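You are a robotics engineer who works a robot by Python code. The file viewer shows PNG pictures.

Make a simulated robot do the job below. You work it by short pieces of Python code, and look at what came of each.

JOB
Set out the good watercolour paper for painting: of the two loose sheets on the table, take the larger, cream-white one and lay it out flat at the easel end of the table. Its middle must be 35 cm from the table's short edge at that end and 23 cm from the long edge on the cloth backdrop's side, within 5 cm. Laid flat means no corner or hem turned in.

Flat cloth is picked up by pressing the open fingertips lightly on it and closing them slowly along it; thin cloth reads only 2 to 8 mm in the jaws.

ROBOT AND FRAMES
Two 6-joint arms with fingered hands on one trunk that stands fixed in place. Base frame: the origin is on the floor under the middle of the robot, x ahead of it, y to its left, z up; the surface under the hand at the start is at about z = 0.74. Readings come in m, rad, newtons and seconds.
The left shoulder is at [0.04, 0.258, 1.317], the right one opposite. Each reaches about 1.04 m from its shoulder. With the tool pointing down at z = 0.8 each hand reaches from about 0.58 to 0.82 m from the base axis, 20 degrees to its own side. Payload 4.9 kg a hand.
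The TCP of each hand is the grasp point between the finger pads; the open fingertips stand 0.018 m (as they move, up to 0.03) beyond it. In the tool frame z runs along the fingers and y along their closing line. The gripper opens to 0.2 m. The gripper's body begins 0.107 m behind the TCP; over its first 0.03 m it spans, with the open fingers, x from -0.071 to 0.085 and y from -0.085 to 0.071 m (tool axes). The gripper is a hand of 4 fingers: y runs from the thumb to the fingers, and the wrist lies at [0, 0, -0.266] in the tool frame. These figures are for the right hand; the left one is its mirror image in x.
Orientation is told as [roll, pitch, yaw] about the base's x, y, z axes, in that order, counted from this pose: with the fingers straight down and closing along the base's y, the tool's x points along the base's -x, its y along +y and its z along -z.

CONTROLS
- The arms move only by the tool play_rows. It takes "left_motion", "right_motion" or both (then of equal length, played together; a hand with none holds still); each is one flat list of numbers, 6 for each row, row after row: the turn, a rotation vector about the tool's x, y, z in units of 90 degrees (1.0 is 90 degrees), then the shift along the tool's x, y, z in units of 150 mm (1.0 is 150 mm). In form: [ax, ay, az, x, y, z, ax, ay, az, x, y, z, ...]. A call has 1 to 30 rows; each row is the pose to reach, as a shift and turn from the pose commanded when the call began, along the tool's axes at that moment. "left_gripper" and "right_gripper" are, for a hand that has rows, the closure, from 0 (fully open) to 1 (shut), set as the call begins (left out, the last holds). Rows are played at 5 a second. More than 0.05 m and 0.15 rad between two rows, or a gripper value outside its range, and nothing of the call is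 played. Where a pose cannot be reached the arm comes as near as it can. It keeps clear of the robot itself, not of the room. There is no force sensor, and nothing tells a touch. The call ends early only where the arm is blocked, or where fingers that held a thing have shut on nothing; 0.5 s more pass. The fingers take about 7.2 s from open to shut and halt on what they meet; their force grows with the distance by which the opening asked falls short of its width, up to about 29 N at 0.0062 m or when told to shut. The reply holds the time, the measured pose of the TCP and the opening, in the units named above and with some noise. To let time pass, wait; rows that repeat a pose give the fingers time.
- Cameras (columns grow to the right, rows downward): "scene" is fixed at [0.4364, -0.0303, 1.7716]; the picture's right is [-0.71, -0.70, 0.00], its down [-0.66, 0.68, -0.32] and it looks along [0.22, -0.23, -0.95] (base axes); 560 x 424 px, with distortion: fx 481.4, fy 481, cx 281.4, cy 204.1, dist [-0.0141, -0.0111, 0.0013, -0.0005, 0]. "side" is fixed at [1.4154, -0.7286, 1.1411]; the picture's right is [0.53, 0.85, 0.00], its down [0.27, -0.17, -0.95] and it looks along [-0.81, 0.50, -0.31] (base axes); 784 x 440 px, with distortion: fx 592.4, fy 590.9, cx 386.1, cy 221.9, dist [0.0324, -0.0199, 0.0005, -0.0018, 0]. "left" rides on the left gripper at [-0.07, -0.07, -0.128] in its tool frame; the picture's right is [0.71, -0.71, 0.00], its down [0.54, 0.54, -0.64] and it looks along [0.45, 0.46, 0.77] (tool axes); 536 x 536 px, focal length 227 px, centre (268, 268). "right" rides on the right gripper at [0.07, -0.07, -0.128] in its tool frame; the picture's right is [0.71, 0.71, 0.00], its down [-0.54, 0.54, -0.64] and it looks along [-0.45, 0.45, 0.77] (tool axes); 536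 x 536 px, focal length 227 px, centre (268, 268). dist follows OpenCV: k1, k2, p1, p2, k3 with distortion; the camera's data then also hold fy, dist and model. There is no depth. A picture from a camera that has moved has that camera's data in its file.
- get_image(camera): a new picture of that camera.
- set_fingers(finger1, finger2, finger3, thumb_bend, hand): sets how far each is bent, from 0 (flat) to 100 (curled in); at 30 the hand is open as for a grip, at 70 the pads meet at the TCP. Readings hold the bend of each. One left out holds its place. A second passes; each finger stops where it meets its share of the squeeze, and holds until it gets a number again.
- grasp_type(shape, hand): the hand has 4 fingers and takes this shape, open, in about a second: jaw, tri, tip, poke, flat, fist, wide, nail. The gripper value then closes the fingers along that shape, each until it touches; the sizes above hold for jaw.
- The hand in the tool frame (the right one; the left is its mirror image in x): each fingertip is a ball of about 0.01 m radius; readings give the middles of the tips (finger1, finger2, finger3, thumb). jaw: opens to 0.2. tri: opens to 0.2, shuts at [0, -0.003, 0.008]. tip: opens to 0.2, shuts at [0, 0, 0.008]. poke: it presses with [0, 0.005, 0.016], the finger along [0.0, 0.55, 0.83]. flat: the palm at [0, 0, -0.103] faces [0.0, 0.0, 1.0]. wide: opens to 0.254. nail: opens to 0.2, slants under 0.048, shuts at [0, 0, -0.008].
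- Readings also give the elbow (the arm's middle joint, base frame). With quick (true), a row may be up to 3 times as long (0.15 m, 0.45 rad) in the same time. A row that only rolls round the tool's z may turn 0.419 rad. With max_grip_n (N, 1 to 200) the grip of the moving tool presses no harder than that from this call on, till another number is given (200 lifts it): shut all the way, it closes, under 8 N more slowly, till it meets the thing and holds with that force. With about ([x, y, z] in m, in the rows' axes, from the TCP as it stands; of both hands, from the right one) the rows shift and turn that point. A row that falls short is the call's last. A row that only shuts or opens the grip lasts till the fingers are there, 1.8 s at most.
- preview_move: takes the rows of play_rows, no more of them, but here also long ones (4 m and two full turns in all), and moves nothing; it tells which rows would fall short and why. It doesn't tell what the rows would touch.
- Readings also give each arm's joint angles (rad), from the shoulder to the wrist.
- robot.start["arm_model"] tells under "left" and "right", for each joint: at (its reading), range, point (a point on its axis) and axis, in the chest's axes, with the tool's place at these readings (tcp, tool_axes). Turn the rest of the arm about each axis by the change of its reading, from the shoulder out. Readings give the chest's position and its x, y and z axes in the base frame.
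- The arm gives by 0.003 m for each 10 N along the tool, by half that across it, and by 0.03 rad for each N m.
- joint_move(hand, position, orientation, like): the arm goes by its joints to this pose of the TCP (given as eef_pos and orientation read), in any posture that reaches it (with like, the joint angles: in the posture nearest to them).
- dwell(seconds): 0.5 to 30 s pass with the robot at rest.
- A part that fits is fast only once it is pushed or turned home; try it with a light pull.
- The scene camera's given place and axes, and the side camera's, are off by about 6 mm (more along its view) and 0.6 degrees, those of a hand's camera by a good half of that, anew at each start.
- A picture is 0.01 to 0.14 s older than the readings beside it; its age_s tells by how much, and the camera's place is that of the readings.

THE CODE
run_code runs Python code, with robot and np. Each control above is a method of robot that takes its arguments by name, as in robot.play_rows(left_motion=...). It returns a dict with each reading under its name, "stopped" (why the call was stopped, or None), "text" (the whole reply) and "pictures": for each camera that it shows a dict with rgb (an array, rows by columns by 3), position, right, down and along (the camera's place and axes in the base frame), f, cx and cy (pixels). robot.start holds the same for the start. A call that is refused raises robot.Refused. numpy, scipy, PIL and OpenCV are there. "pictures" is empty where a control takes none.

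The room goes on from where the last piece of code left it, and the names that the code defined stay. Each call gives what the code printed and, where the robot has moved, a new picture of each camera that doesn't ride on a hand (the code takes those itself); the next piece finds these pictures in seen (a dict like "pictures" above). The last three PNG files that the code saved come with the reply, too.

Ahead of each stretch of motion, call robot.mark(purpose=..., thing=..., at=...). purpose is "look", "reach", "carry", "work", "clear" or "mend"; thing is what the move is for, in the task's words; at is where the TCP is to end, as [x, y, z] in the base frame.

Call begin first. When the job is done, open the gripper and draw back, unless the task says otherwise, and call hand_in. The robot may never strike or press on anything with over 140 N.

Request:
begin()

```text
The code runs in /workdir/runs/start0.
time_s: 0.0
left_eef_pos: [0.7364, 0.2577, 0.8932]
left_orientation: [0.0, 0.0, -0.001]
left_finger_gap: 0.2
left_shape: jaw
left_bend: [30.0, 30.0, 30.0, 30.0]
left_fingertips: [[-0.1098, -0.0001, 0.0081], [-0.0003, 0.1103, 0.0076], [0.1094, 0.0, 0.0078], [-0.0003, -0.1102, 0.0076]]
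left_joint angles: [0.85, 0.0, 0.0, 0.965, 0.831, -2.285, 2.402]
left_elbow: [0.3422, 0.2587, 1.0945]
right_eef_pos: [0.4775, -0.5424, 1.0187]
right_orientation: [0.001, 0.0, -0.386]
right_finger_gap: 0.2001
right_shape: jaw
right_bend: [30.0, 30.0, 30.0, 30.0]
right_fingertips: [[0.1089, -0.0001, 0.0086], [0.0, 0.1087, 0.0079], [-0.1088, 0.0, 0.0078], [-0.0003, -0.1107, 0.0078]]
right_joint angles: [-0.314, 1.922, 0.0, 1.831, 2.225, -1.393, -0.525]
right_elbow: [0.1121, -0.6054, 1.4282]
chest position: [-0.0002, -0.0006, 1.3159]
chest axes: [[1.0, 0.0, 0.0], [0.0, 1.0, 0.0], [0.0, 0.0, 1.0]]
at 0 s; pictures: scene, side
```

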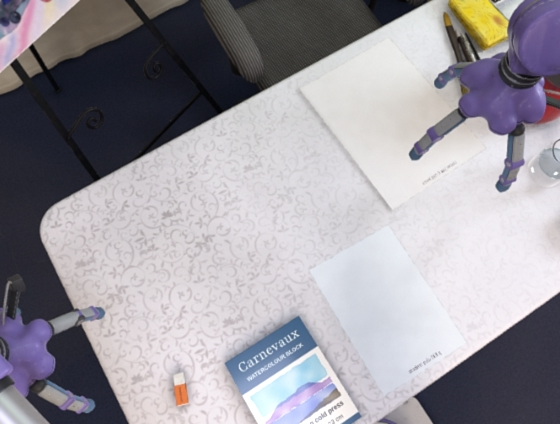

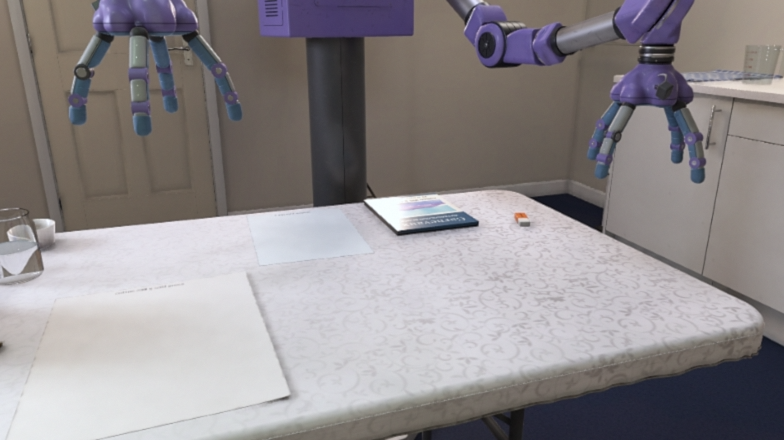

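```python
import cv2, json
from PIL import Image
print(robot.start.keys())
print(robot.start['arm_model'])
pics={}
for c in ['scene','side','left','right']:
    r=robot.get_image(camera=c)
    p=r['pictures'][c]; pics[c]=p
    print(c,{k:v for k,v in p.items() if k!='rgb'})
    im=Image.fromarray(p['rgb']); im.resize((im.width*2,im.height*2),Image.LANCZOS).save(f'{c}0.png')
```

```text
dict_keys(['stopped', 'text', 'time_s', 'left_eef_pos', 'left_orientation', 'left_finger_gap', 'left_shape', 'left_bend', 'left_fingertips', 'left_joint angles', 'left_elbow', 'right_eef_pos', 'right_orientation', 'right_finger_gap', 'right_shape', 'right_bend', 'right_fingertips', 'right_joint angles', 'right_elbow', 'chest position', 'chest axes', 'pictures', 'arm_model'])
{'left': {'at': [0.84928, -0.00017, 0.0, 0.96534, 0.83008, -2.28464, 2.40105], 'range': [[-1.15192, 2.96706], [-0.40143, 2.56563], [0.0, 0.0], [0.03491, 2.51327], [-2.86234, 2.86234], [-2.86234, 2.86234], [-3.00197, 3.00197]], 'point': [[0.04, 0.1817, 0.0], [0.04, 0.2581, 0.0], [0.1241, 0.2581, -0.0739], [0.3418, 0.2581, -0.2219], [0.4733, 0.258, -0.2229], [0.7358, 0.258, -0.1576], [0.7358, 0.2581, -0.2126]], 'axis': [[0.0, -1.0, 0.0], [0.6605, 0.0, 0.7509], [0.0, 0.0, 0.0], [-0.0001, -1.0, 0.0001], [-0.9704, 0.0001, -0.2415], [-0.6397, -0.5843, 0.4994], [-0.0007, -0.0006, 1.0]], 'slides': [False, False, False, False, False, False, False], 'tcp': [0.736, 0.2582, -0.4233], 'tool_axes': [[-1.0, 0.0004, -0.0007], [0.0004, 1.0, 0.0006], [0.0007, 0.0006, -1.0]]}, 'right': {'at': [-0.31433, 1.92126, 0.0, 1.8305, 2.22547, -1.39312, -0.52482], 'range': [[-1.15192, 2.96706], [-0.40143, 2.56563], [0.0, 0.0], [0.03491, 2.51327], [-2.86234, 2.86234], [-2.86234, 2.86234], [-3.00197, 3.00197]], 'point': [[0.04, -0.1817, 0.0], [0.04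, -0.2581, 0.0], [0.0519, -0.3633, 0.0366], [0.1108, -0.6086, 0.1117], [0.2357, -0.6076, 0.0707], [0.4769, -0.5424, -0.0328], [0.4769, -0.5424, -0.0878]], 'axis': [[0.0, -1.0, 0.0], [-0.951, 0.0, 0.3092], [0.0, 0.0, 0.0], [0.2904, 0.3434, 0.8932], [0.8918, 0.2412, -0.3827], [0.5312, -0.6839, -0.5001], [0.0001, -0.0001, -1.0]], 'slides': [False, False, False, False, False, False, False], 'tcp': [0.477, -0.5424, -0.2985], 'tool_axes': [[-0.9266, 0.376, -0.0001], [0.376, 0.9266, -0.0001], [0.0001, -0.0001, -1.0]]}}
scene {'position': array([ 0.4364, -0.0303,  1.7716]), 'right': array([-0.7128, -0.7013,  0.    ]), 'down': array([-0.6645,  0.6754, -0.3198]), 'along': array([ 0.2243, -0.228 , -0.9475]), 'f': 481.4, 'cx': 281.4, 'cy': 204.1, 'fy': 481.0, 'dist': array([-0.0141, -0.0111,  0.0013, -0.0005,  0.    ]), 'model': 'radial', 'age_s': 0.018}
side {'position': array([ 1.4154, -0.7286,  1.1411]), 'right': array([0.525 , 0.8511, 0.    ]), 'down': array([ 0.2676, -0.1651, -0.9493]), 'along': array([-0.808 ,  0.4983, -0.3144]), 'f': 592.4, 'cx': 386.1, 'cy': 221.9, 'fy': 590.9, 'dist': array([ 0.0324, -0.0199,  0.0005, -0.0018,  0.    ]), 'model': 'radial', 'age_s': 0.018}
left {'position': array([0.8064, 0.1881, 1.0217]), 'right': array([-0.7083, -0.7059, -0.002 ]), 'down': array([-0.5414,  0.5414,  0.6433]), 'along': array([-0.453 ,  0.4568, -0.7656]), 'f': 226.8, 'cx': 268.0, 'cy': 268.0, 'age_s': 0.024}
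right {'position': array([ 0.3857, -0.5812,  1.1457]), 'right': array([-3.899e-01,  9.208e-01,  5.000e-04]), 'down': array([0.7055, 0.2984, 0.6428]), 'along': array([ 0.5918,  0.251 , -0.766 ]), 'f': 226.8, 'cx': 268.0, 'cy': 268.0, 'age_s': 0.05}
at 0 s; pictures: side0.png, left0.png, right0.png
```

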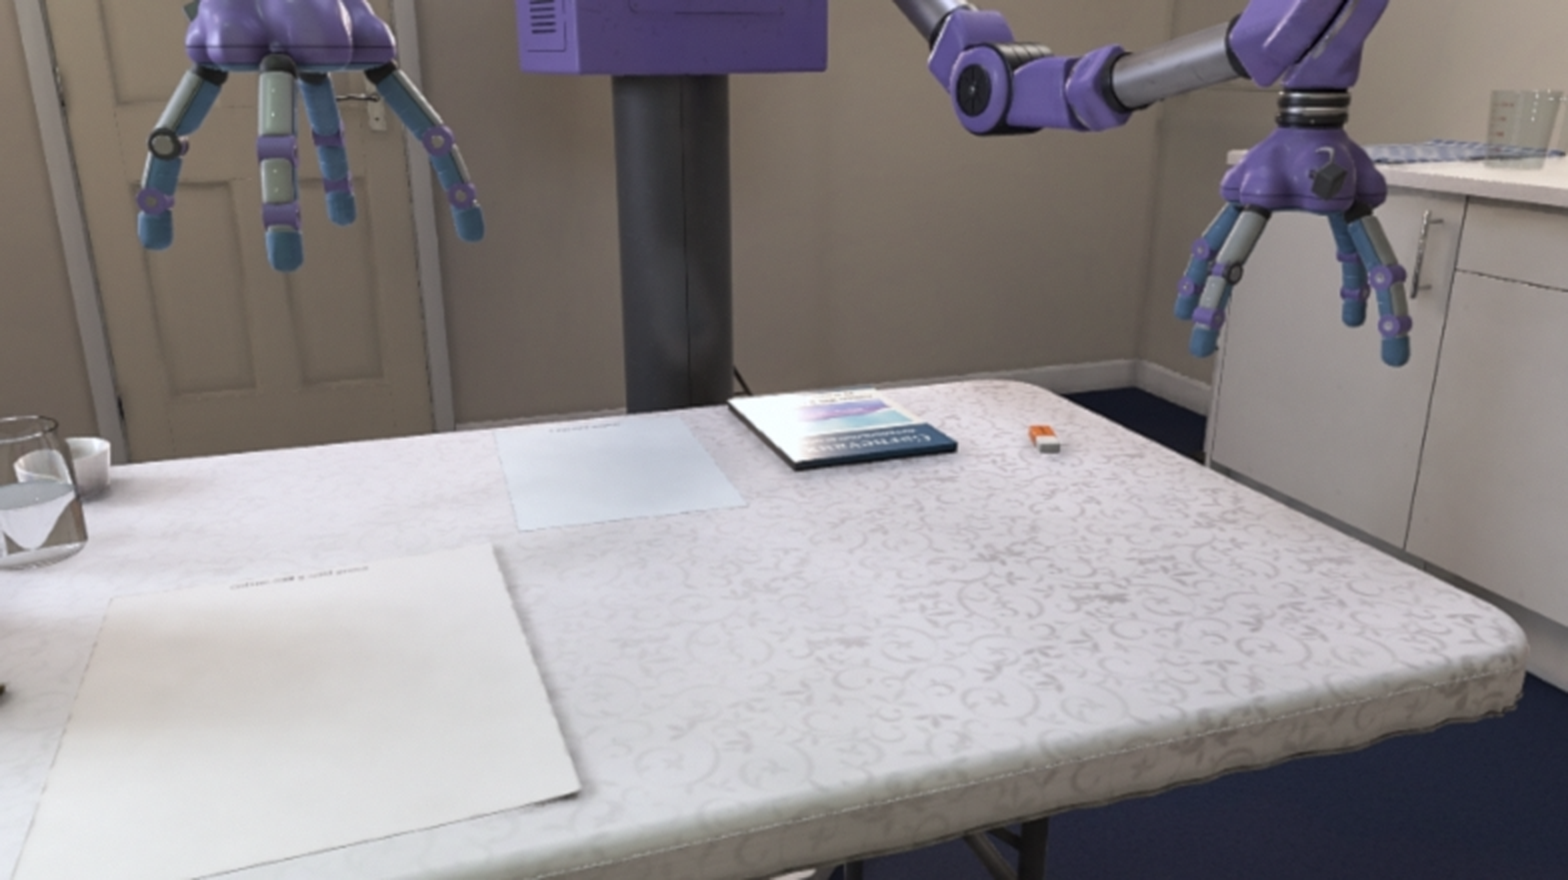

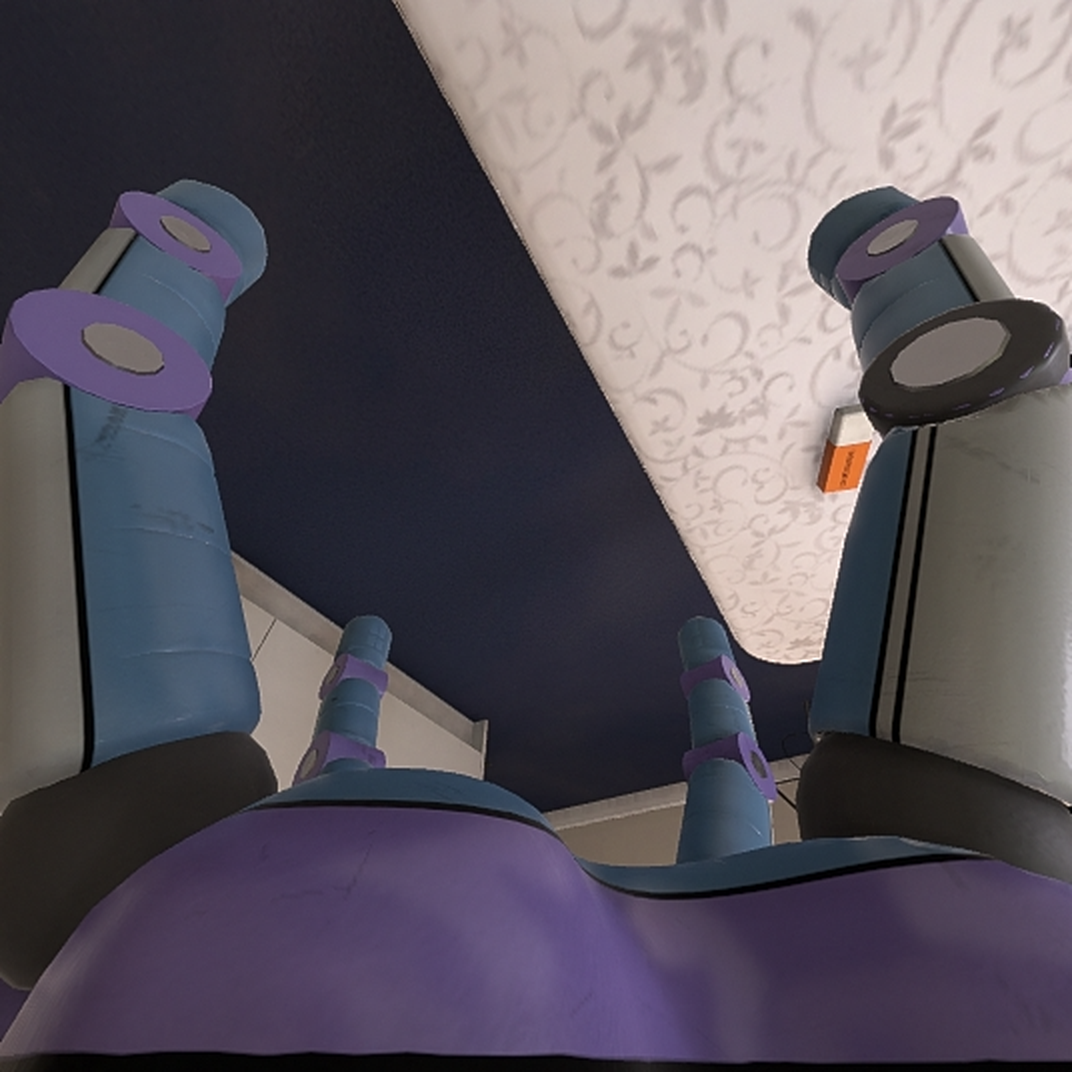

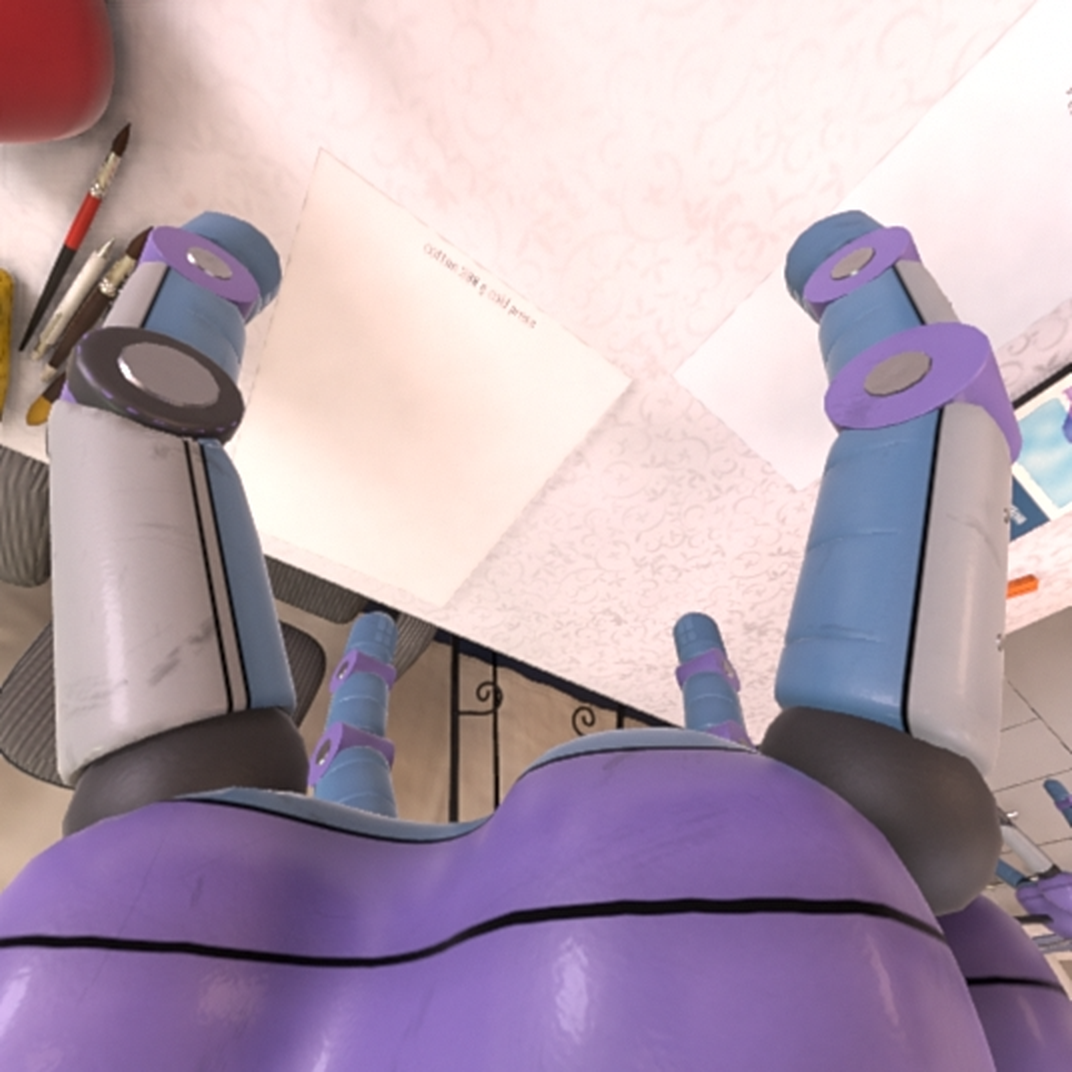

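View /workdir/runs/start0/scene0.png

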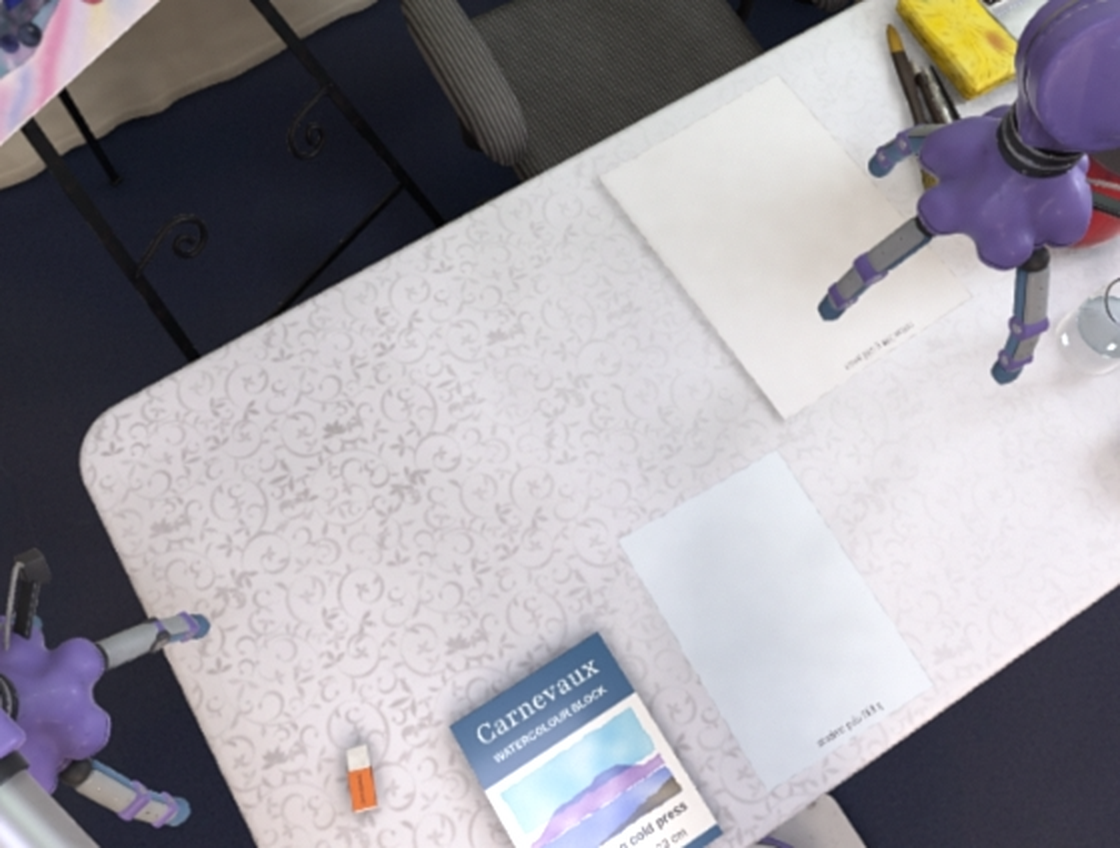

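```python
def K(p): return np.array([[p['f'],0,p['cx']],[0,p.get('fy',p['f']),p['cy']],[0,0,1.]])
def Rm(p): return np.array([p['right'],p['down'],p['along']])
def ray(p,uv):
    d=p.get('dist',None)
    n=cv2.undistortPoints(np.array([[uv]],float),K(p),None if d is None else np.array(d))[0,0]
    v=Rm(p).T@np.array([n[0],n[1],1]); return np.array(p['position']),v/np.linalg.norm(v)
def onz(p,uv,z=0.74):
    o,v=ray(p,uv); return o+v*(z-o[2])/v[2]
def proj(p,P):
    P=np.atleast_2d(P); Q=(P-p['position'])@Rm(p).T
    d=p.get('dist',np.zeros(5))
    uv,_=cv2.projectPoints(Q.reshape(-1,1,3).astype(float),np.zeros(3),np.zeros(3),K(p),np.array(d,float)); uv=uv.reshape(-1,2)
    uv[Q[:,2]<0.01]=-1e4
    uv[np.hypot(Q[:,0],Q[:,1])>Q[:,2]*(1.0 if 'dist' in p else 3)]=-1e4
    return uv
def tri(lst):
    A=np.zeros((3,3));b=np.zeros(3)
    for p,uv in lst:
        o,v=ray(p,uv);M=np.eye(3)-np.outer(v,v);A+=M;b+=M@o
    X=np.linalg.solve(A,b)
    return X,[np.round(proj(p,X)[0]-uv,1) for p,uv in lst]
def ortho(p,z=0.74,x0=0.1,x1=1.2,y0=-0.9,y1=0.5,res=0.001):
    xs=np.arange(x1,x0,-res);ys=np.arange(y1,y0,-res)
    X,Y=np.meshgrid(xs,ys,indexing='ij')
    uv=proj(p,np.stack([X.ravel(),Y.ravel(),np.full(X.size,z)],1)).astype(np.float32)
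    im=cv2.remap(p['rgb'],uv[:,0].reshape(X.shape),uv[:,1].reshape(X.shape),cv2.INTER_CUBIC)
    return im
def grid(im,x0=0.1,x1=1.2,y0=-0.9,y1=0.5,res=0.001):
    im=im.copy()
    for x in np.arange(np.ceil(x0*10)/10,x1+1e-6,0.1):
        r=int(round((x1-x)/res)); cv2.line(im,(0,r),(im.shape[1],r),(0,160,0),1); cv2.putText(im,f'{x:.1f}',(2,r-2),0,0.5,(255,0,0),1)
    for y in np.arange(np.ceil(y0*10)/10,y1+1e-6,0.1):
        c=int(round((y1-y)/res)); cv2.line(im,(c,0),(c,im.shape[0]),(0,160,0),1); cv2.putText(im,f'{y:.1f}',(c+2,14),0,0.5,(255,0,0),1)
    return im
h=lambda u,v:np.array([(u+.5)/2-.5,(v+.5)/2-.5])
S,D,L,Rr=pics['scene'],pics['side'],pics['left'],pics['right']
print('A far-left',tri([(S,h(600,177)),(D,h(580,791))]), tri([(S,h(600,177)),(D,h(580,791)),(Rr,h(443,607))]))
print('B near-left',tri([(S,h(785,418)),(D,h(492,543))]),tri([(S,h(785,418)),(D,h(492,543)),(Rr,h(632,380))]))
print('C near-right',tri([(S,h(971,297)),(D,h(111,598))]),tri([(S,h(971,297)),(D,h(111,598)),(Rr,h(321,148))]))
print('D',onz(S,h(778,76)))
print('blue',tri([(S,h(620,541)),(D,h(747,505))]),tri([(S,h(777,451)),(D,h(520,531)),(Rr,h(675,375))]),tri([(S,h(931,686)),(D,h(495,430))]))
print('eraser',tri([(S,h(360,778)),(D,h(1044,433)),(L,h(848,450))]))
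Image.fromarray(grid(ortho(S))).save('o1.png')
Image.fromarray(grid(ortho(D))).save('o2.png')
Image.fromarray(grid(ortho(Rr))).save('o3.png')
```

```text
A far-left (array([ 0.861287  , -0.5207055 ,  0.74118753]), [array([-1.7,  0.6]), array([-3.9, -0.6])]) (array([ 0.86047946, -0.51884082,  0.74143572]), [array([-2. ,  1.2]), array([-2.7, -1.7]), array([-1.1, -0.2])])
B near-left (array([ 0.49494227, -0.44313203,  0.74376819]), [array([-0.6,  0.3]), array([-0.9, -0.2])]) (array([ 0.49449047, -0.44271754,  0.74382476]), [array([-0.6,  0.5]), array([-0.8, -0.4]), array([-0.4,  0.1])])
C near-right (array([ 0.43461709, -0.72033312,  0.73730564]), [array([ 0.7, -0.5]), array([1.3, 0.5])]) (array([ 0.43690307, -0.71930919,  0.73828459]), [array([-0.1, -1.1]), array([2.1, 0.3]), array([-0.8, -2.5])])
D [ 0.80089192 -0.79461439  0.74      ]
blue (array([ 0.53129173, -0.21249067,  0.74293222]), [array([-0.5,  0.1]), array([-0.6, -0.1])]) (array([ 0.47576723, -0.40930626,  0.74105902]), [array([-0.2,  0.2]), array([ 0.3, -0.4]), array([-0.6, -0.3])]) (array([ 0.1966629 , -0.33177847,  0.7441514 ]), [array([ 1.6, -0.7]), array([1.6, 0.4])])
eraser (array([0.55040094, 0.14427074, 0.75439803]), [array([-1.5,  1.2]), array([0.7, 1.7]), array([4.8, 0.2])])
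at 0 s; pictures: o1.png, o2.png, o3.png
```

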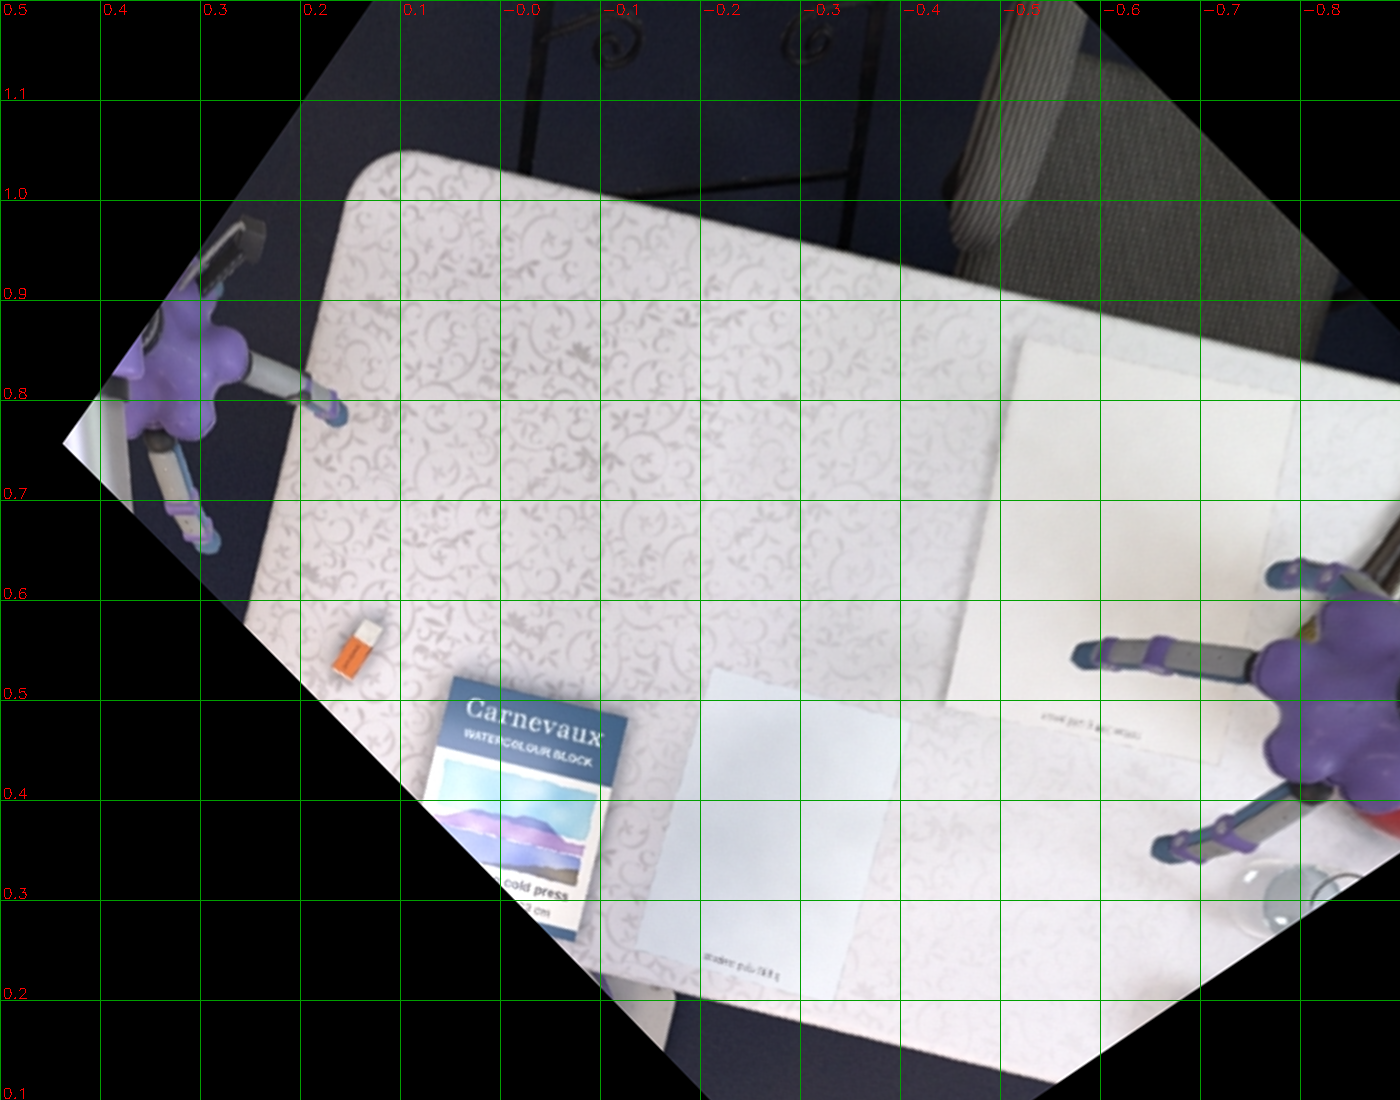

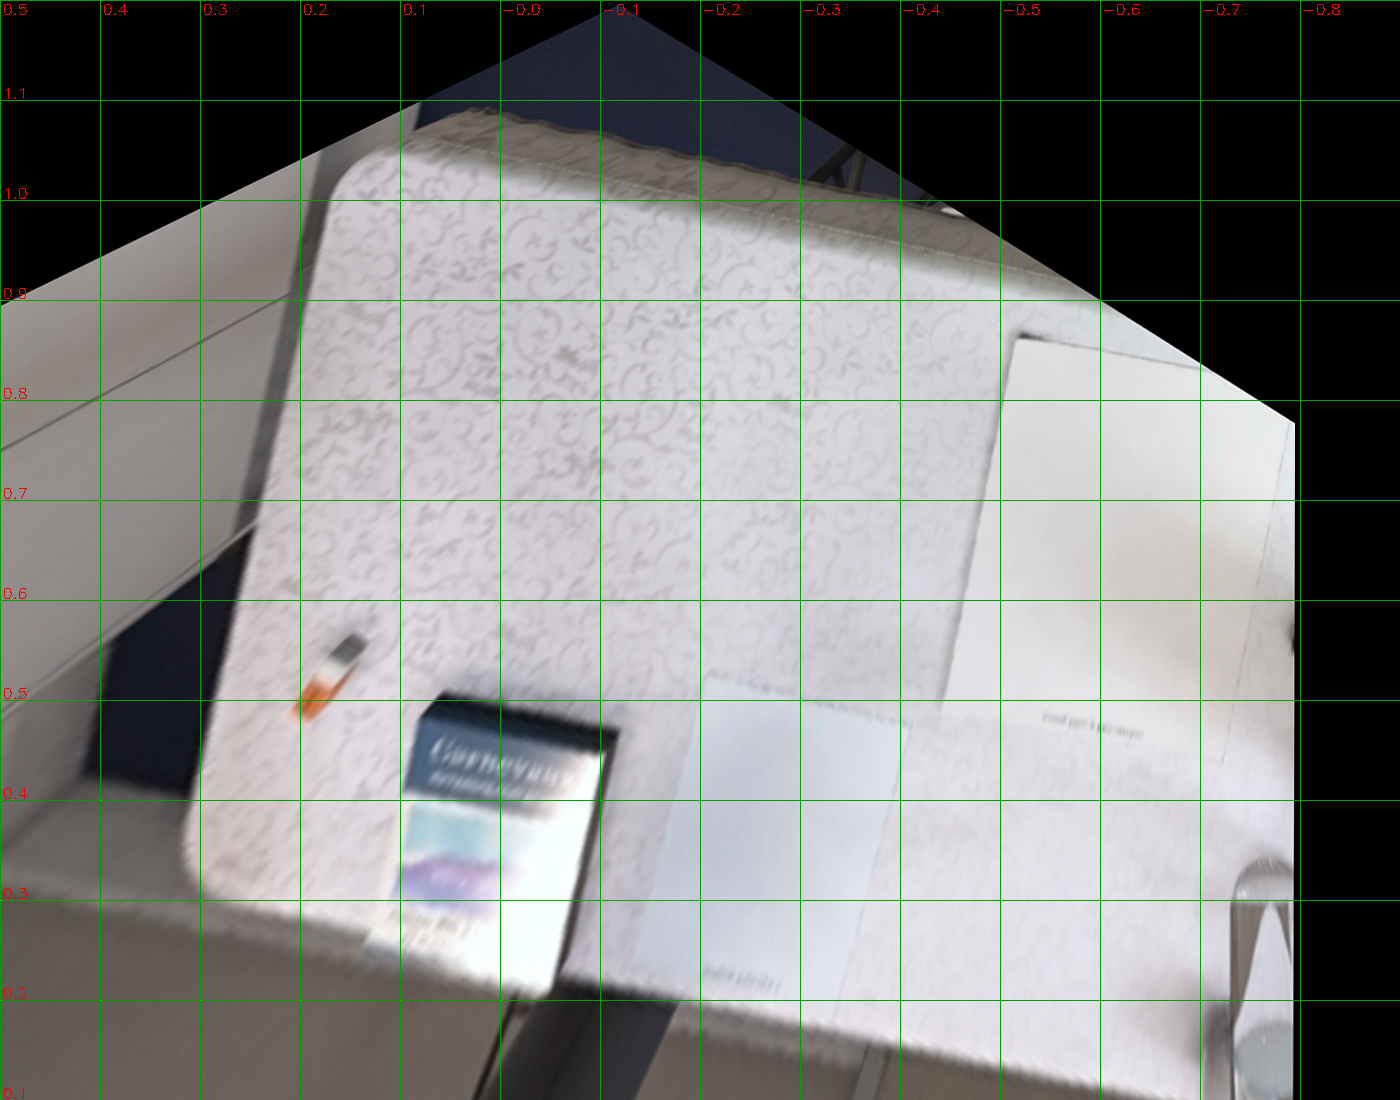

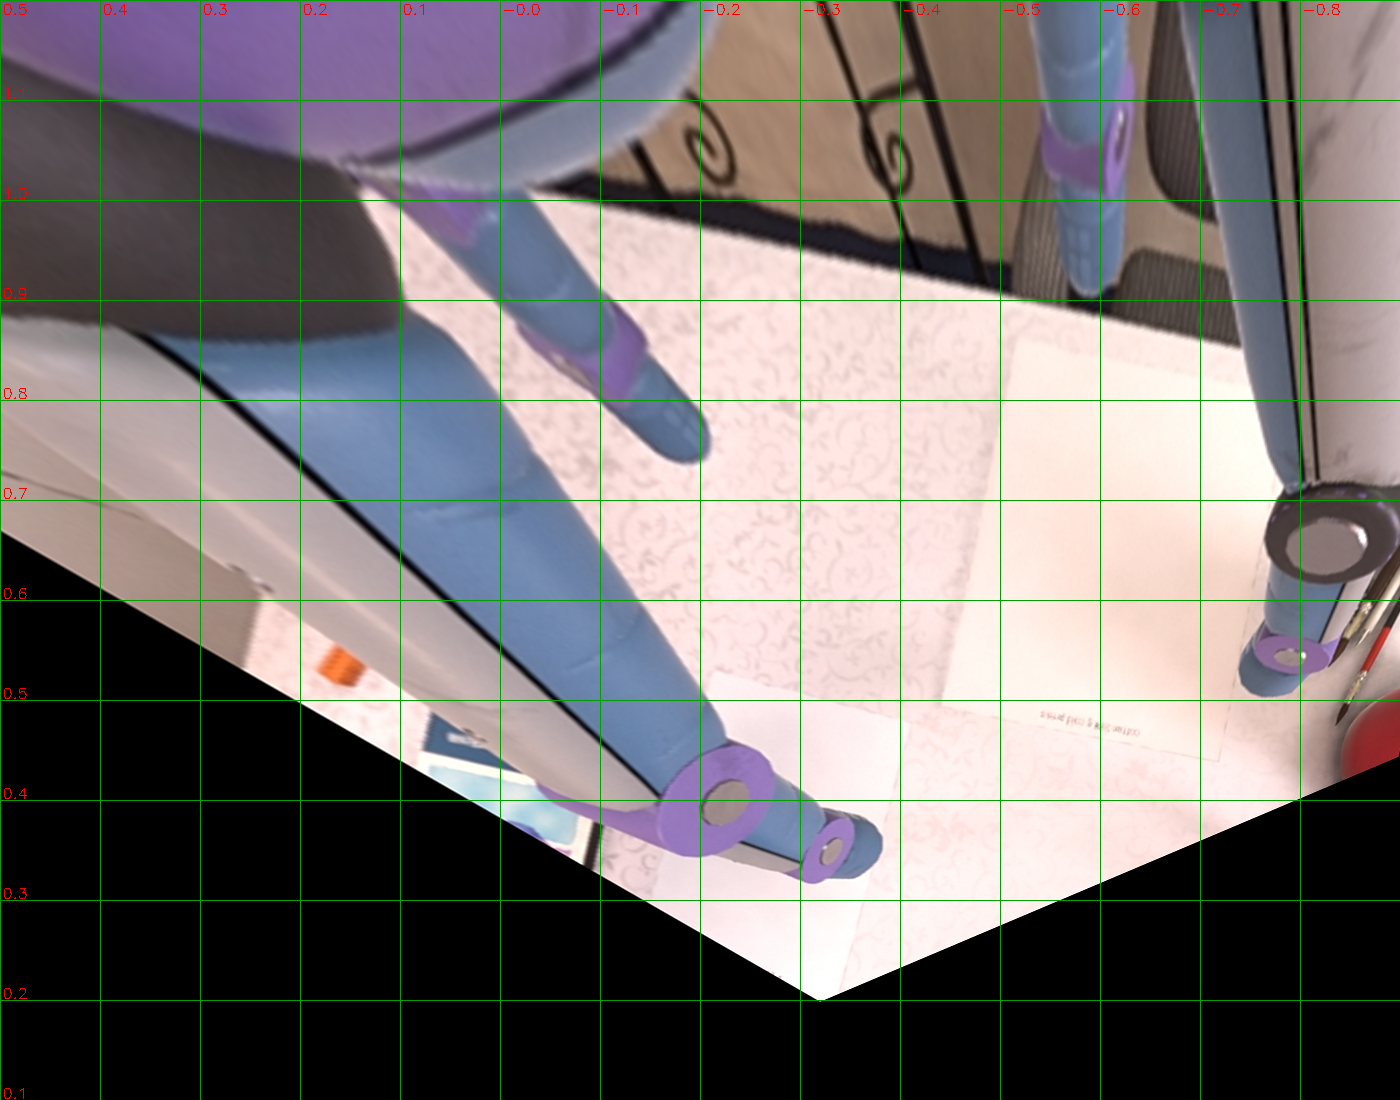

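```python
def avg(c,n=6):
    ps=[robot.get_image(camera=c)['pictures'][c] for _ in range(n)]
    p=dict(ps[-1]); p['rgb']=np.mean([q['rgb'] for q in ps],0).round().astype(np.uint8)
    for k in ['position','right','down','along']: p[k]=np.mean([q[k] for q in ps],0)
    return p
S=avg('scene');D=avg('side');Rr=avg('right');L=avg('left')
def crop(p,box,s,name):
    im=Image.fromarray(p['rgb']).crop(box); im.resize((im.width*s,im.height*s),Image.BICUBIC).save(name)
crop(D,(170,250,350,430),6,'c1.png'); crop(S,(280,20,500,240),5,'c2.png')
# table edges
def edges(p,far_ys,short_xs):
    o=ortho(p).astype(float).mean(2); out={}
    pts=[]
    for y in far_ys:
        c=int(round((0.5-y)/0.001)); x=1.03+0.236*y; r=int((1.2-x)/0.001)
        col=o[r-20:r+20,c]; g=np.diff(cv2.GaussianBlur(col[:,None],(1,5),0)[:,0]); k=np.argmax(g); pts.append([1.2-(r-20+k+.5)*0.001,y])
    if pts: pts=np.array(pts); out['far']=np.polyfit(pts[:,1],pts[:,0],1)
    pts=[]
    for x in short_xs:
        r=int(round((1.2-x)/0.001)); y=0.155+(1-x)*0.236; c=int((0.5-y)/0.001)
        row=o[r,c-20:c+20]; g=np.diff(cv2.GaussianBlur(row[:,None],(1,5),0)[:,0]); k=np.argmax(g); pts.append([x,0.5-(c-20+k+.5)*0.001])
    if pts: pts=np.array(pts); out['short']=np.polyfit(pts[:,0],pts[:,1],1)
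    return out
eS=edges(S,np.arange(-0.85,0.05,0.02),list(np.arange(0.6,0.76,0.02))+list(np.arange(0.86,0.99,0.02)))
print(eS, edges(Rr,np.arange(-0.5,-0.08,0.02),[]), edges(L,[],np.arange(0.45,0.85,0.02)))
```

```text
{'far': array([0.23836627, 1.0299635 ]), 'short': array([-0.23959924,  0.3942729 ])} {'far': array([0.22233766, 1.01739177])} {'short': array([-0.24109023,  0.40814774])}
at 0 s; pictures: c1.png, c2.png
```

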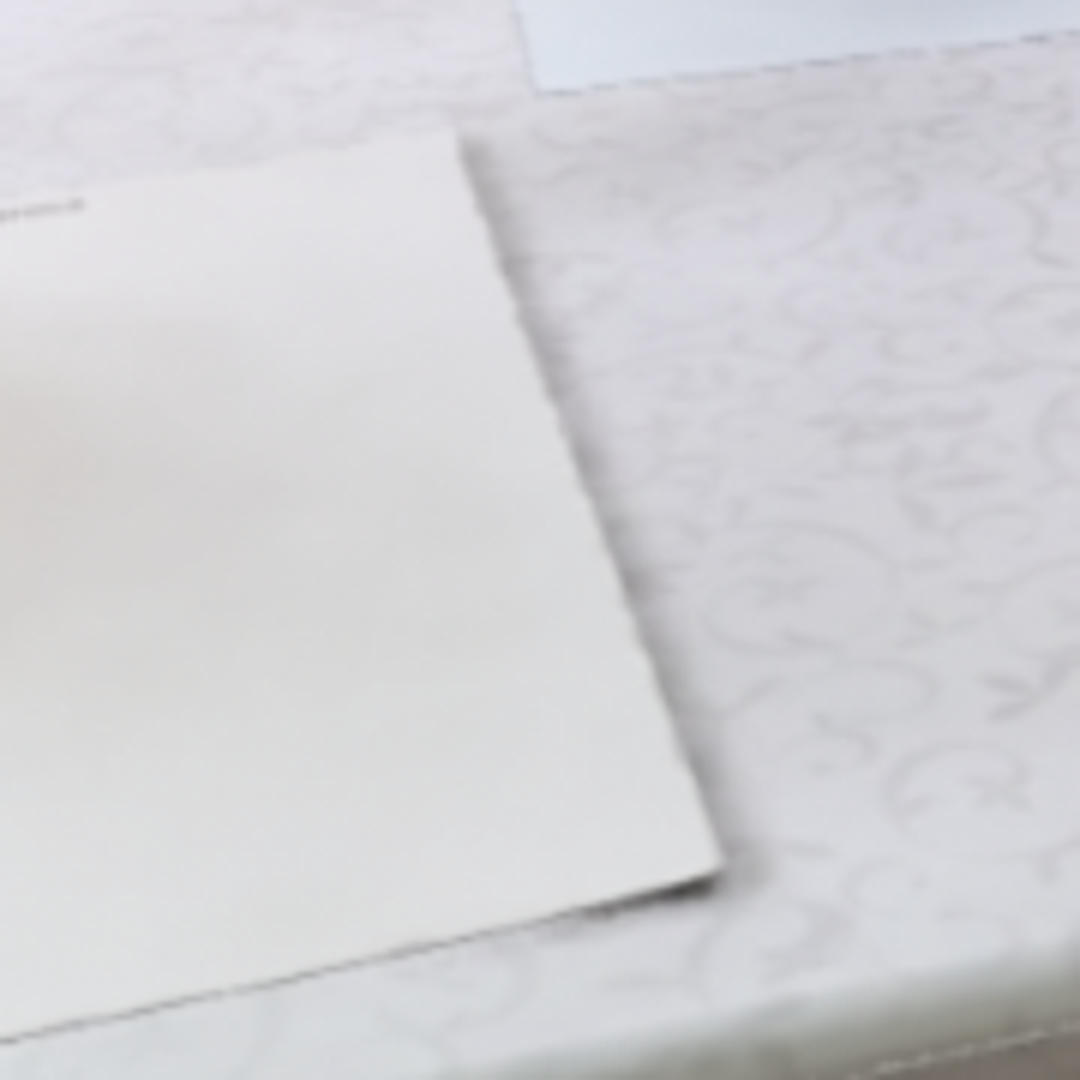

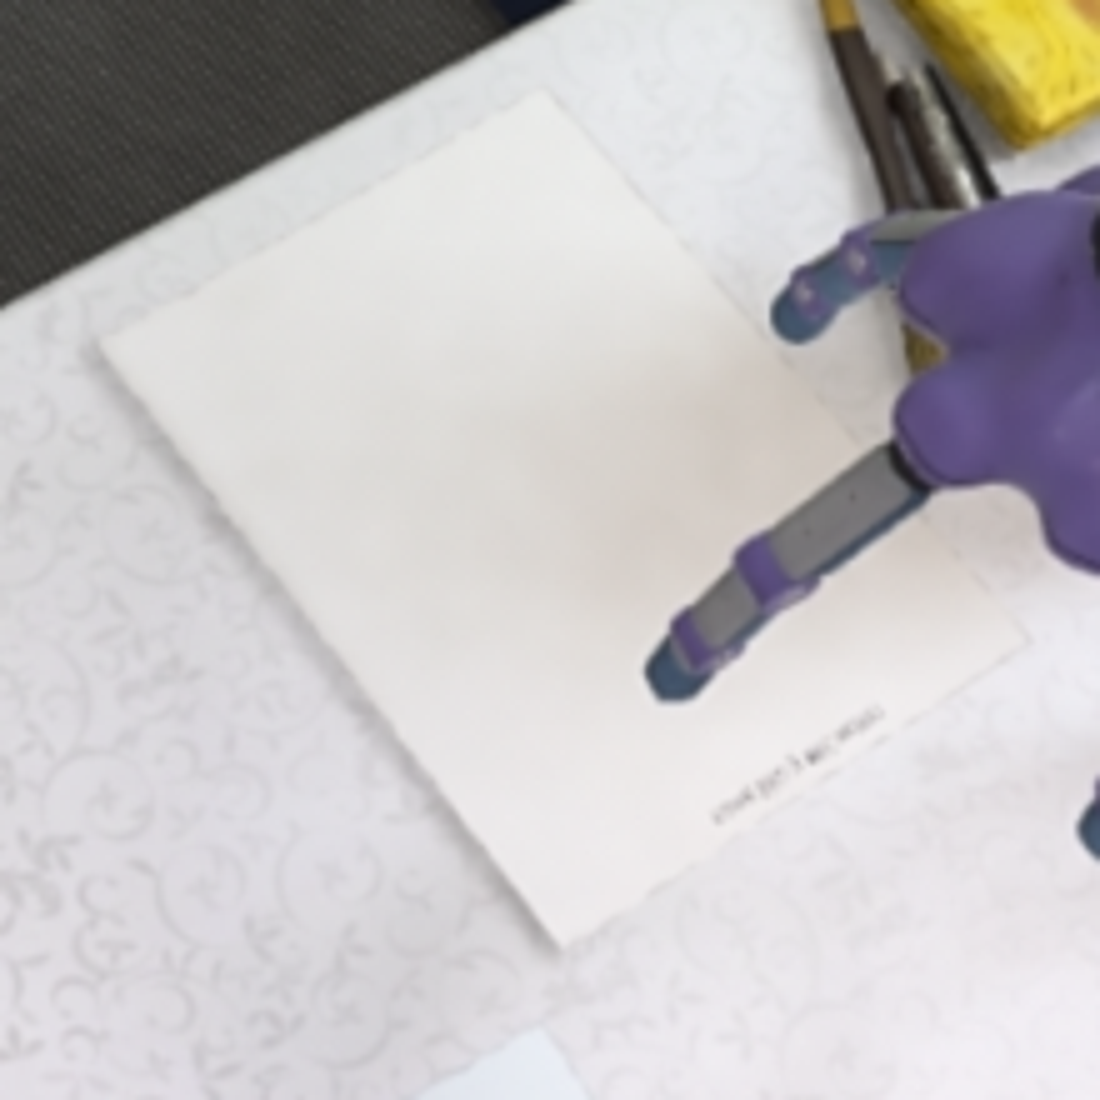

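```python
from scipy.spatial.transform import Rotation as Rot, Slerp
R0=np.diag([-1.,1,-1])
def Rt(yaw,roll=0,pitch=0): return Rot.from_euler('xyz',[roll,pitch,yaw]).as_matrix()@R0
a=np.arctan(0.237); u=np.array([np.sin(a),np.cos(a),0]); n=np.array([np.cos(a),-np.sin(a),0])
n_far=n@np.array([1.028-0.237*0.15,-0.15,0]); u_short=u@np.array([0.8,0.400-0.24*0.8,0])
goal=(n_far-0.23)*n+(u_short-0.35)*u
cs=np.array([[0.8605,-0.519,0],[0.4945,-0.4427,0],[0.436,-0.720,0],[0.801,-0.7946,0]]); c0=cs.mean(0)
print('goal',goal,'now',c0,'from far',n_far-n@c0,'from short',u_short-u@c0)
print([ (round(n_far-n@c,3),round(u_short-u@c,3)) for c in cs])
print('blue',[n_far-n@np.array(q) for q in ([0.531,-0.2125,0],[0.4758,-0.409,0])])
cmd={'p':np.array([0.477,-0.5424,1.0185]),'R':Rt(-0.3855)}
def rows(poses,cmd):
    out=[]
    for p,R in poses:
        out+=list(Rot.from_matrix(cmd['R'].T@R).as_rotvec()/(np.pi/2))+list(cmd['R'].T@(p-cmd['p'])/0.15)
    return [float(x) for x in out]
Z=np.array([0,0,1.])
for yaw in [-a-np.pi/4,-a,-a+np.pi/4]:
  for dn in [0,-0.04]:
    off=0.015*u+dn*n
    P0=c0+off+Z*0.757;P1=goal+off+Z*0.757
    poses=[(P0+Z*0.05,Rt(yaw))]+[(P0+(P1-P0)*t,Rt(yaw)) for t in np.linspace(0,1,8)]+[(P1+Z*0.12-0.03*n,Rt(yaw))]
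    r=robot.preview_move(right_motion=rows(poses,cmd)); print(round(yaw,2),dn,r['text'][:600]);print()
```

```text
goal [ 0.7580342 -0.1417494  0.       ] now [ 0.648    -0.619075  0.      ] from far 0.22699137506422196 from short 0.8398348752511284
[(np.float64(0.043), np.float64(0.693)), (np.float64(0.417), np.float64(0.704)), (np.float64(0.41), np.float64(0.987)), (np.float64(0.038), np.float64(0.975))]
blue [np.float64(0.4345987529761659), np.float64(0.4429956518904036)]
-1.02 0 right hand would fall short: row 1, 2, 3, 4, 5, 6, 7, 8, 9, 10 (row 1: joint 4 at its end (1 is at the shoulder); short by 0.111 m and 0.244 rad; another posture of the arm reaches the last pose)
right fingertips at the last pose, as now bent (base frame): [[0.675, -0.027, 0.869], [0.825, -0.063, 0.869], [0.789, -0.213, 0.869], [0.639, -0.178, 0.869]]

-1.02 -0.04 right hand would fall short: row 1, 2, 3, 4, 5, 6, 7, 8, 9, 10 (row 1: joint 4 at its end (1 is at the shoulder); short by 0.072 m and 0.175 rad; another posture of the arm reaches the last pose)
right fingertips at the last pose, as now bent (base frame): [[0.636, -0.018, 0.869], [0.786, -0.054, 0.869], [0.751, -0.204, 0.869], [0.6, -0.169, 0.869]]

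-0.23 0 right hand would fall short: row 1, 2, 3, 4, 5, 6, 7, 8, 9, 10 (row 1: joint 4 at its end (1 is at the shoulder); short by 0.111 m and 0.07 rad; another posture of the arm reaches the last pose)
right fingertips at the last pose, as now bent (base frame): [[0.626, -0.095, 0.869], [0.757, -0.014, 0.869], [0.838, -0.145, 0.869], [0.707, -0.227, 0.869]]

-0.23 -0.04 right hand would fall short: row 1, 2, 3, 4, 5, 6, 7, 8, 9, 10 (row 1: joint 4 at its end (1 is at the shoulder); short by 0.072 m and 0.035 rad; another posture of the arm reaches the last pose)
right fingertips at the last pose, as now bent (base frame): [[0.587, -0.086, 0.869], [0.719, -0.005, 0.869], [0.799, -0.136, 0.869], [0.668, -0.218, 0.869]]

0.55 0 right hand would fall short: row 1, 2, 3, 4, 5, 6, 7, 8, 9, 10 (row 1: joint 4 at its end (1 is at the shoulder); short by 0.112 m and 0.367 rad; another posture of the arm reaches the last pose)
right fingertips at the last pose, as now bent (base frame): [[0.639, -0.177, 0.869], [0.675, -0.027, 0.869], [0.825, -0.063, 0.869], [0.79, -0.214, 0.869]]

0.55 -0.04 right hand would fall short: row 1, 2, 3, 4, 5, 6, 7, 8, 9, 10 (row 1: joint 4 at its end (1 is at the shoulder); short by 0.073 m and 0.262 rad; another posture of the arm reaches the last pose)
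right fingertips at the last pose, as now bent (base frame): [[0.601, -0.168, 0.869], [0.636, -0.018, 0.869], [0.786, -0.054, 0.869], [0.751, -0.205, 0.869]]
at 0 s; pictures: scene, side
```

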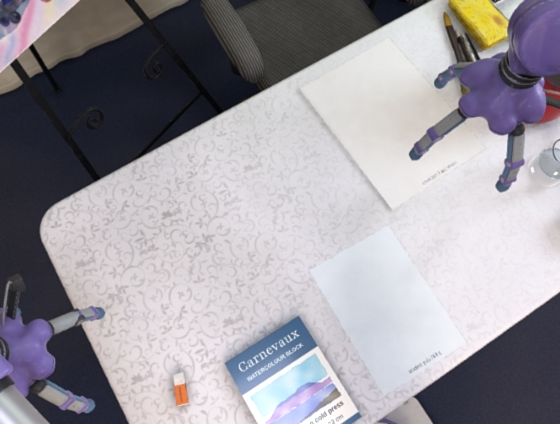

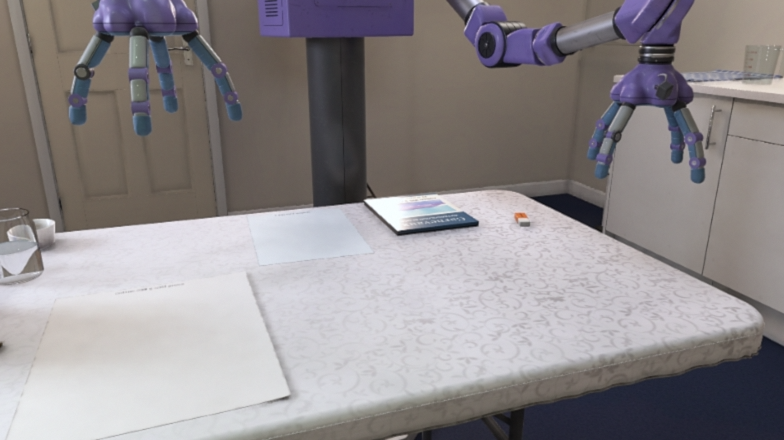

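```python
from scipy.optimize import least_squares
AM=robot.start['arm_model']; chest=np.array([0,0,1.3168])
def fk(q,hand='right',pts=False):
    m=AM[hand]; R=np.eye(3); t=np.zeros(3); P=[];A=[]
    for i in range(7):
        ax=np.array(m['axis'][i]); pt=np.array(m['point'][i])
        P.append(R@pt+t+chest);A.append(R@ax)
        if np.linalg.norm(ax)<.5: continue
        Ri=Rot.from_rotvec(ax/np.linalg.norm(ax)*(q[i]-m['at'][i])).as_matrix()
        t=t+R@(pt-Ri@pt); R=R@Ri
    p=R@np.array(m['tcp'])+t+chest; Rw=R@np.array(m['tool_axes']).T
    return (p,Rw,np.array(P),np.array(A)) if pts else (p,Rw)
idx=[0,1,3,4,5,6]
def jac(q,hand='right'):
    p,R,P,A=fk(q,hand,True)
    return p,R,np.array([np.r_[np.cross(A[i],p-P[i]),A[i]*0.3] for i in idx]).T
def ik(p,R,q0,hand='right',it=60):
    rg=np.array(AM[hand]['range']); q=np.array(q0,float)
    for k in range(it):
        pp,RR,J=jac(q,hand); e=np.r_[p-pp,0.3*Rot.from_matrix(R@RR.T).as_rotvec()]
        if np.linalg.norm(e)<1e-5: break
        dq=J.T@np.linalg.solve(J@J.T+1e-5*np.eye(6),e); s=np.abs(dq).max()
        if s>0.4: dq*=0.4/s
        q[idx]+=dq; q=np.clip(q,rg[:,0],rg[:,1])
    return q,np.linalg.norm(e),np.linalg.svd(J)[1][-1]
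def allik(p,R,hand='right',N=60):
    rg=np.array(AM[hand]['range']); sols=[]; rs=np.random.RandomState(0)
    for k in range(N):
        q,e,s=ik(p,R,rs.uniform(rg[:,0],rg[:,1]),hand)
        if e<1e-4 and not any(np.abs(q-x[0]).max()<0.02 for x in sols): sols.append((q,s))
    return sols
np.set_printoptions(precision=3,suppress=True,linewidth=160)
q0=np.array(robot.start['right_joint angles']); print(fk(q0))
print('start');
for q,s in allik(cmd['p'],cmd['R']): print(q,round(s,3),fk(q,pts=True)[2][3], np.sign(np.linalg.det(jac(q)[2])))
for dn in [-0.04,-0.08]:
  for nm,c in [('c0',c0),('goal',goal)]:
    print(nm,dn)
    for q,s in allik(c+0.015*u+dn*n+Z*0.757,Rt(-a)): print(q,round(s,3),fk(q,pts=True)[2][3],np.sign(np.linalg.det(jac(q)[2])))
```

```text
(array([ 0.477, -0.542,  1.019]), array([[-0.927,  0.375,  0.   ],
       [ 0.375,  0.927, -0.001],
       [-0.001, -0.001, -1.   ]]))
start
[-0.314  1.921  0.     1.83  -1.708  1.394  1.824] 0.035 [ 0.111 -0.609  1.429] -1.0
[ 0.165  1.22   0.     1.83   2.109 -2.293 -0.097] 0.029 [ 0.093 -0.609  1.196] -1.0
[-0.314  1.921  0.     1.83   2.226 -1.394 -0.525] 0.04 [ 0.111 -0.609  1.429] 1.0
[ 0.165  1.221  0.     1.83  -2.705  2.293  1.371] 0.021 [ 0.093 -0.609  1.196] 1.0
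c0 -0.04
[ 0.583  0.542  0.     0.872  1.034 -1.856 -1.087] 0.077 [ 0.243 -0.45   1.068] -1.0
goal -0.04
[ 0.851 -0.196  0.     0.596  2.471  1.754  1.425] 0.049 [ 0.337 -0.186  1.1  ] 1.0
[ 0.851 -0.196  0.     0.596  0.412 -1.754 -0.634] 0.051 [ 0.337 -0.186  1.1  ] -1.0
c0 -0.08
[ 0.41   0.597  0.     1.098  1.165 -1.925 -0.974] 0.1 [ 0.193 -0.468  1.047] -1.0
goal -0.08
[ 0.668 -0.233  0.     0.897  2.338  1.921  1.327] 0.084 [ 0.291 -0.172  1.052] 1.0
[ 0.668 -0.233  0.     0.897  0.439 -1.921 -0.572] 0.09 [ 0.291 -0.172  1.052] -1.0
at 0 s; pictures: none, as the robot has not moved
```

```python
tips=np.array([[.11,0,.008],[0,.11,.008],[-.11,0,.008],[0,-.11,.008]])
yaw=-a-np.pi/4; off=0.01*u-0.065*n
P0=c0+off; P1=goal+off+0.003*n
print(P0,P1)
for zh in [0.84,0.88]:
    qh,e,s=ik(P0+Z*zh,Rt(yaw),[0.5,0.57,0,1,1.1,-1.9,-0.25]); print('hover',zh,qh,e,s)
    for t in np.linspace(0,1,11):
        q=q0+(qh-q0)*t; p,R,P,A=fk(q,pts=True); T=p+tips@R.T
        print(round(t,1),p,'tilt',round(np.degrees(np.arccos(-R[2,2]))),'tipz',T[:,2].min().round(3),'tipy',T[:,1].min().round(3),'elbow',P[3])
q=qh
for p in [P0+Z*z for z in (0.84,0.8,0.757)]+[P0+(P1-P0)*t+Z*0.757 for t in np.linspace(0,1,8)]+[P1+Z*0.8,P1+Z*0.9-0.06*n-0.1*u,P1+Z*0.92-0.09*n-0.25*u]:
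    q,e,s=ik(p,Rt(yaw),q); print(p,q,round(e,5),round(s,3))
```

```text
[ 0.587 -0.594  0.   ] [ 0.7   -0.118  0.   ]
hover 0.84 [ 0.476  0.654  0.     1.187  1.327 -2.151 -0.038] 1.867818098656939e-07 0.10245516293103213
0.0 [ 0.477 -0.542  1.019] tilt 0 tipz 1.011 tipy -0.644 elbow [ 0.111 -0.609  1.429]
0.1 [ 0.492 -0.583  1.023] tilt 4 tipz 1.007 tipy -0.682 elbow [ 0.091 -0.622  1.39 ]
0.2 [ 0.501 -0.62   1.02 ] tilt 7 tipz 0.999 tipy -0.715 elbow [ 0.078 -0.63   1.348]
0.3 [ 0.508 -0.651  1.01 ] tilt 9 tipz 0.986 tipy -0.741 elbow [ 0.072 -0.631  1.303]
0.4 [ 0.513 -0.675  0.993] tilt 10 tipz 0.967 tipy -0.759 elbow [ 0.073 -0.627  1.259]
0.5 [ 0.519 -0.689  0.97 ] tilt 10 tipz 0.945 tipy -0.768 elbow [ 0.081 -0.616  1.216]
0.6 [ 0.526 -0.693  0.943] tilt 9 tipz 0.919 tipy -0.777 elbow [ 0.096 -0.6    1.175]
0.7 [ 0.536 -0.685  0.914] tilt 8 tipz 0.893 tipy -0.773 elbow [ 0.117 -0.579  1.139]
0.8 [ 0.55  -0.665  0.885] tilt 5 tipz 0.869 tipy -0.756 elbow [ 0.143 -0.552  1.109]
0.9 [ 0.567 -0.635  0.86 ] tilt 3 tipz 0.848 tipy -0.728 elbow [ 0.173 -0.521  1.085]
code6:10: RuntimeWarning: invalid value encountered in arccos
  print(round(t,1),p,'tilt',round(np.degrees(np.arccos(-R[2,2]))),'tipz',T[:,2].min().round(3),'tipy',T[:,1].min().round(3),'elbow',P[3])
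Traceback (most recent call last):
  File "code6", line 10, in <module>
    print(round(t,1),p,'tilt',round(np.degrees(np.arccos(-R[2,2]))),'tipz',T[:,2].min().round(3),'tipy',T[:,1].min().round(3),'elbow',P[3])
                              ~~~~~^^^^^^^^^^^^^^^^^^^^^^^^^^^^^^^^
ValueError: cannot convert float NaN to integer
at 0 s; pictures: none, as the robot has not moved
```

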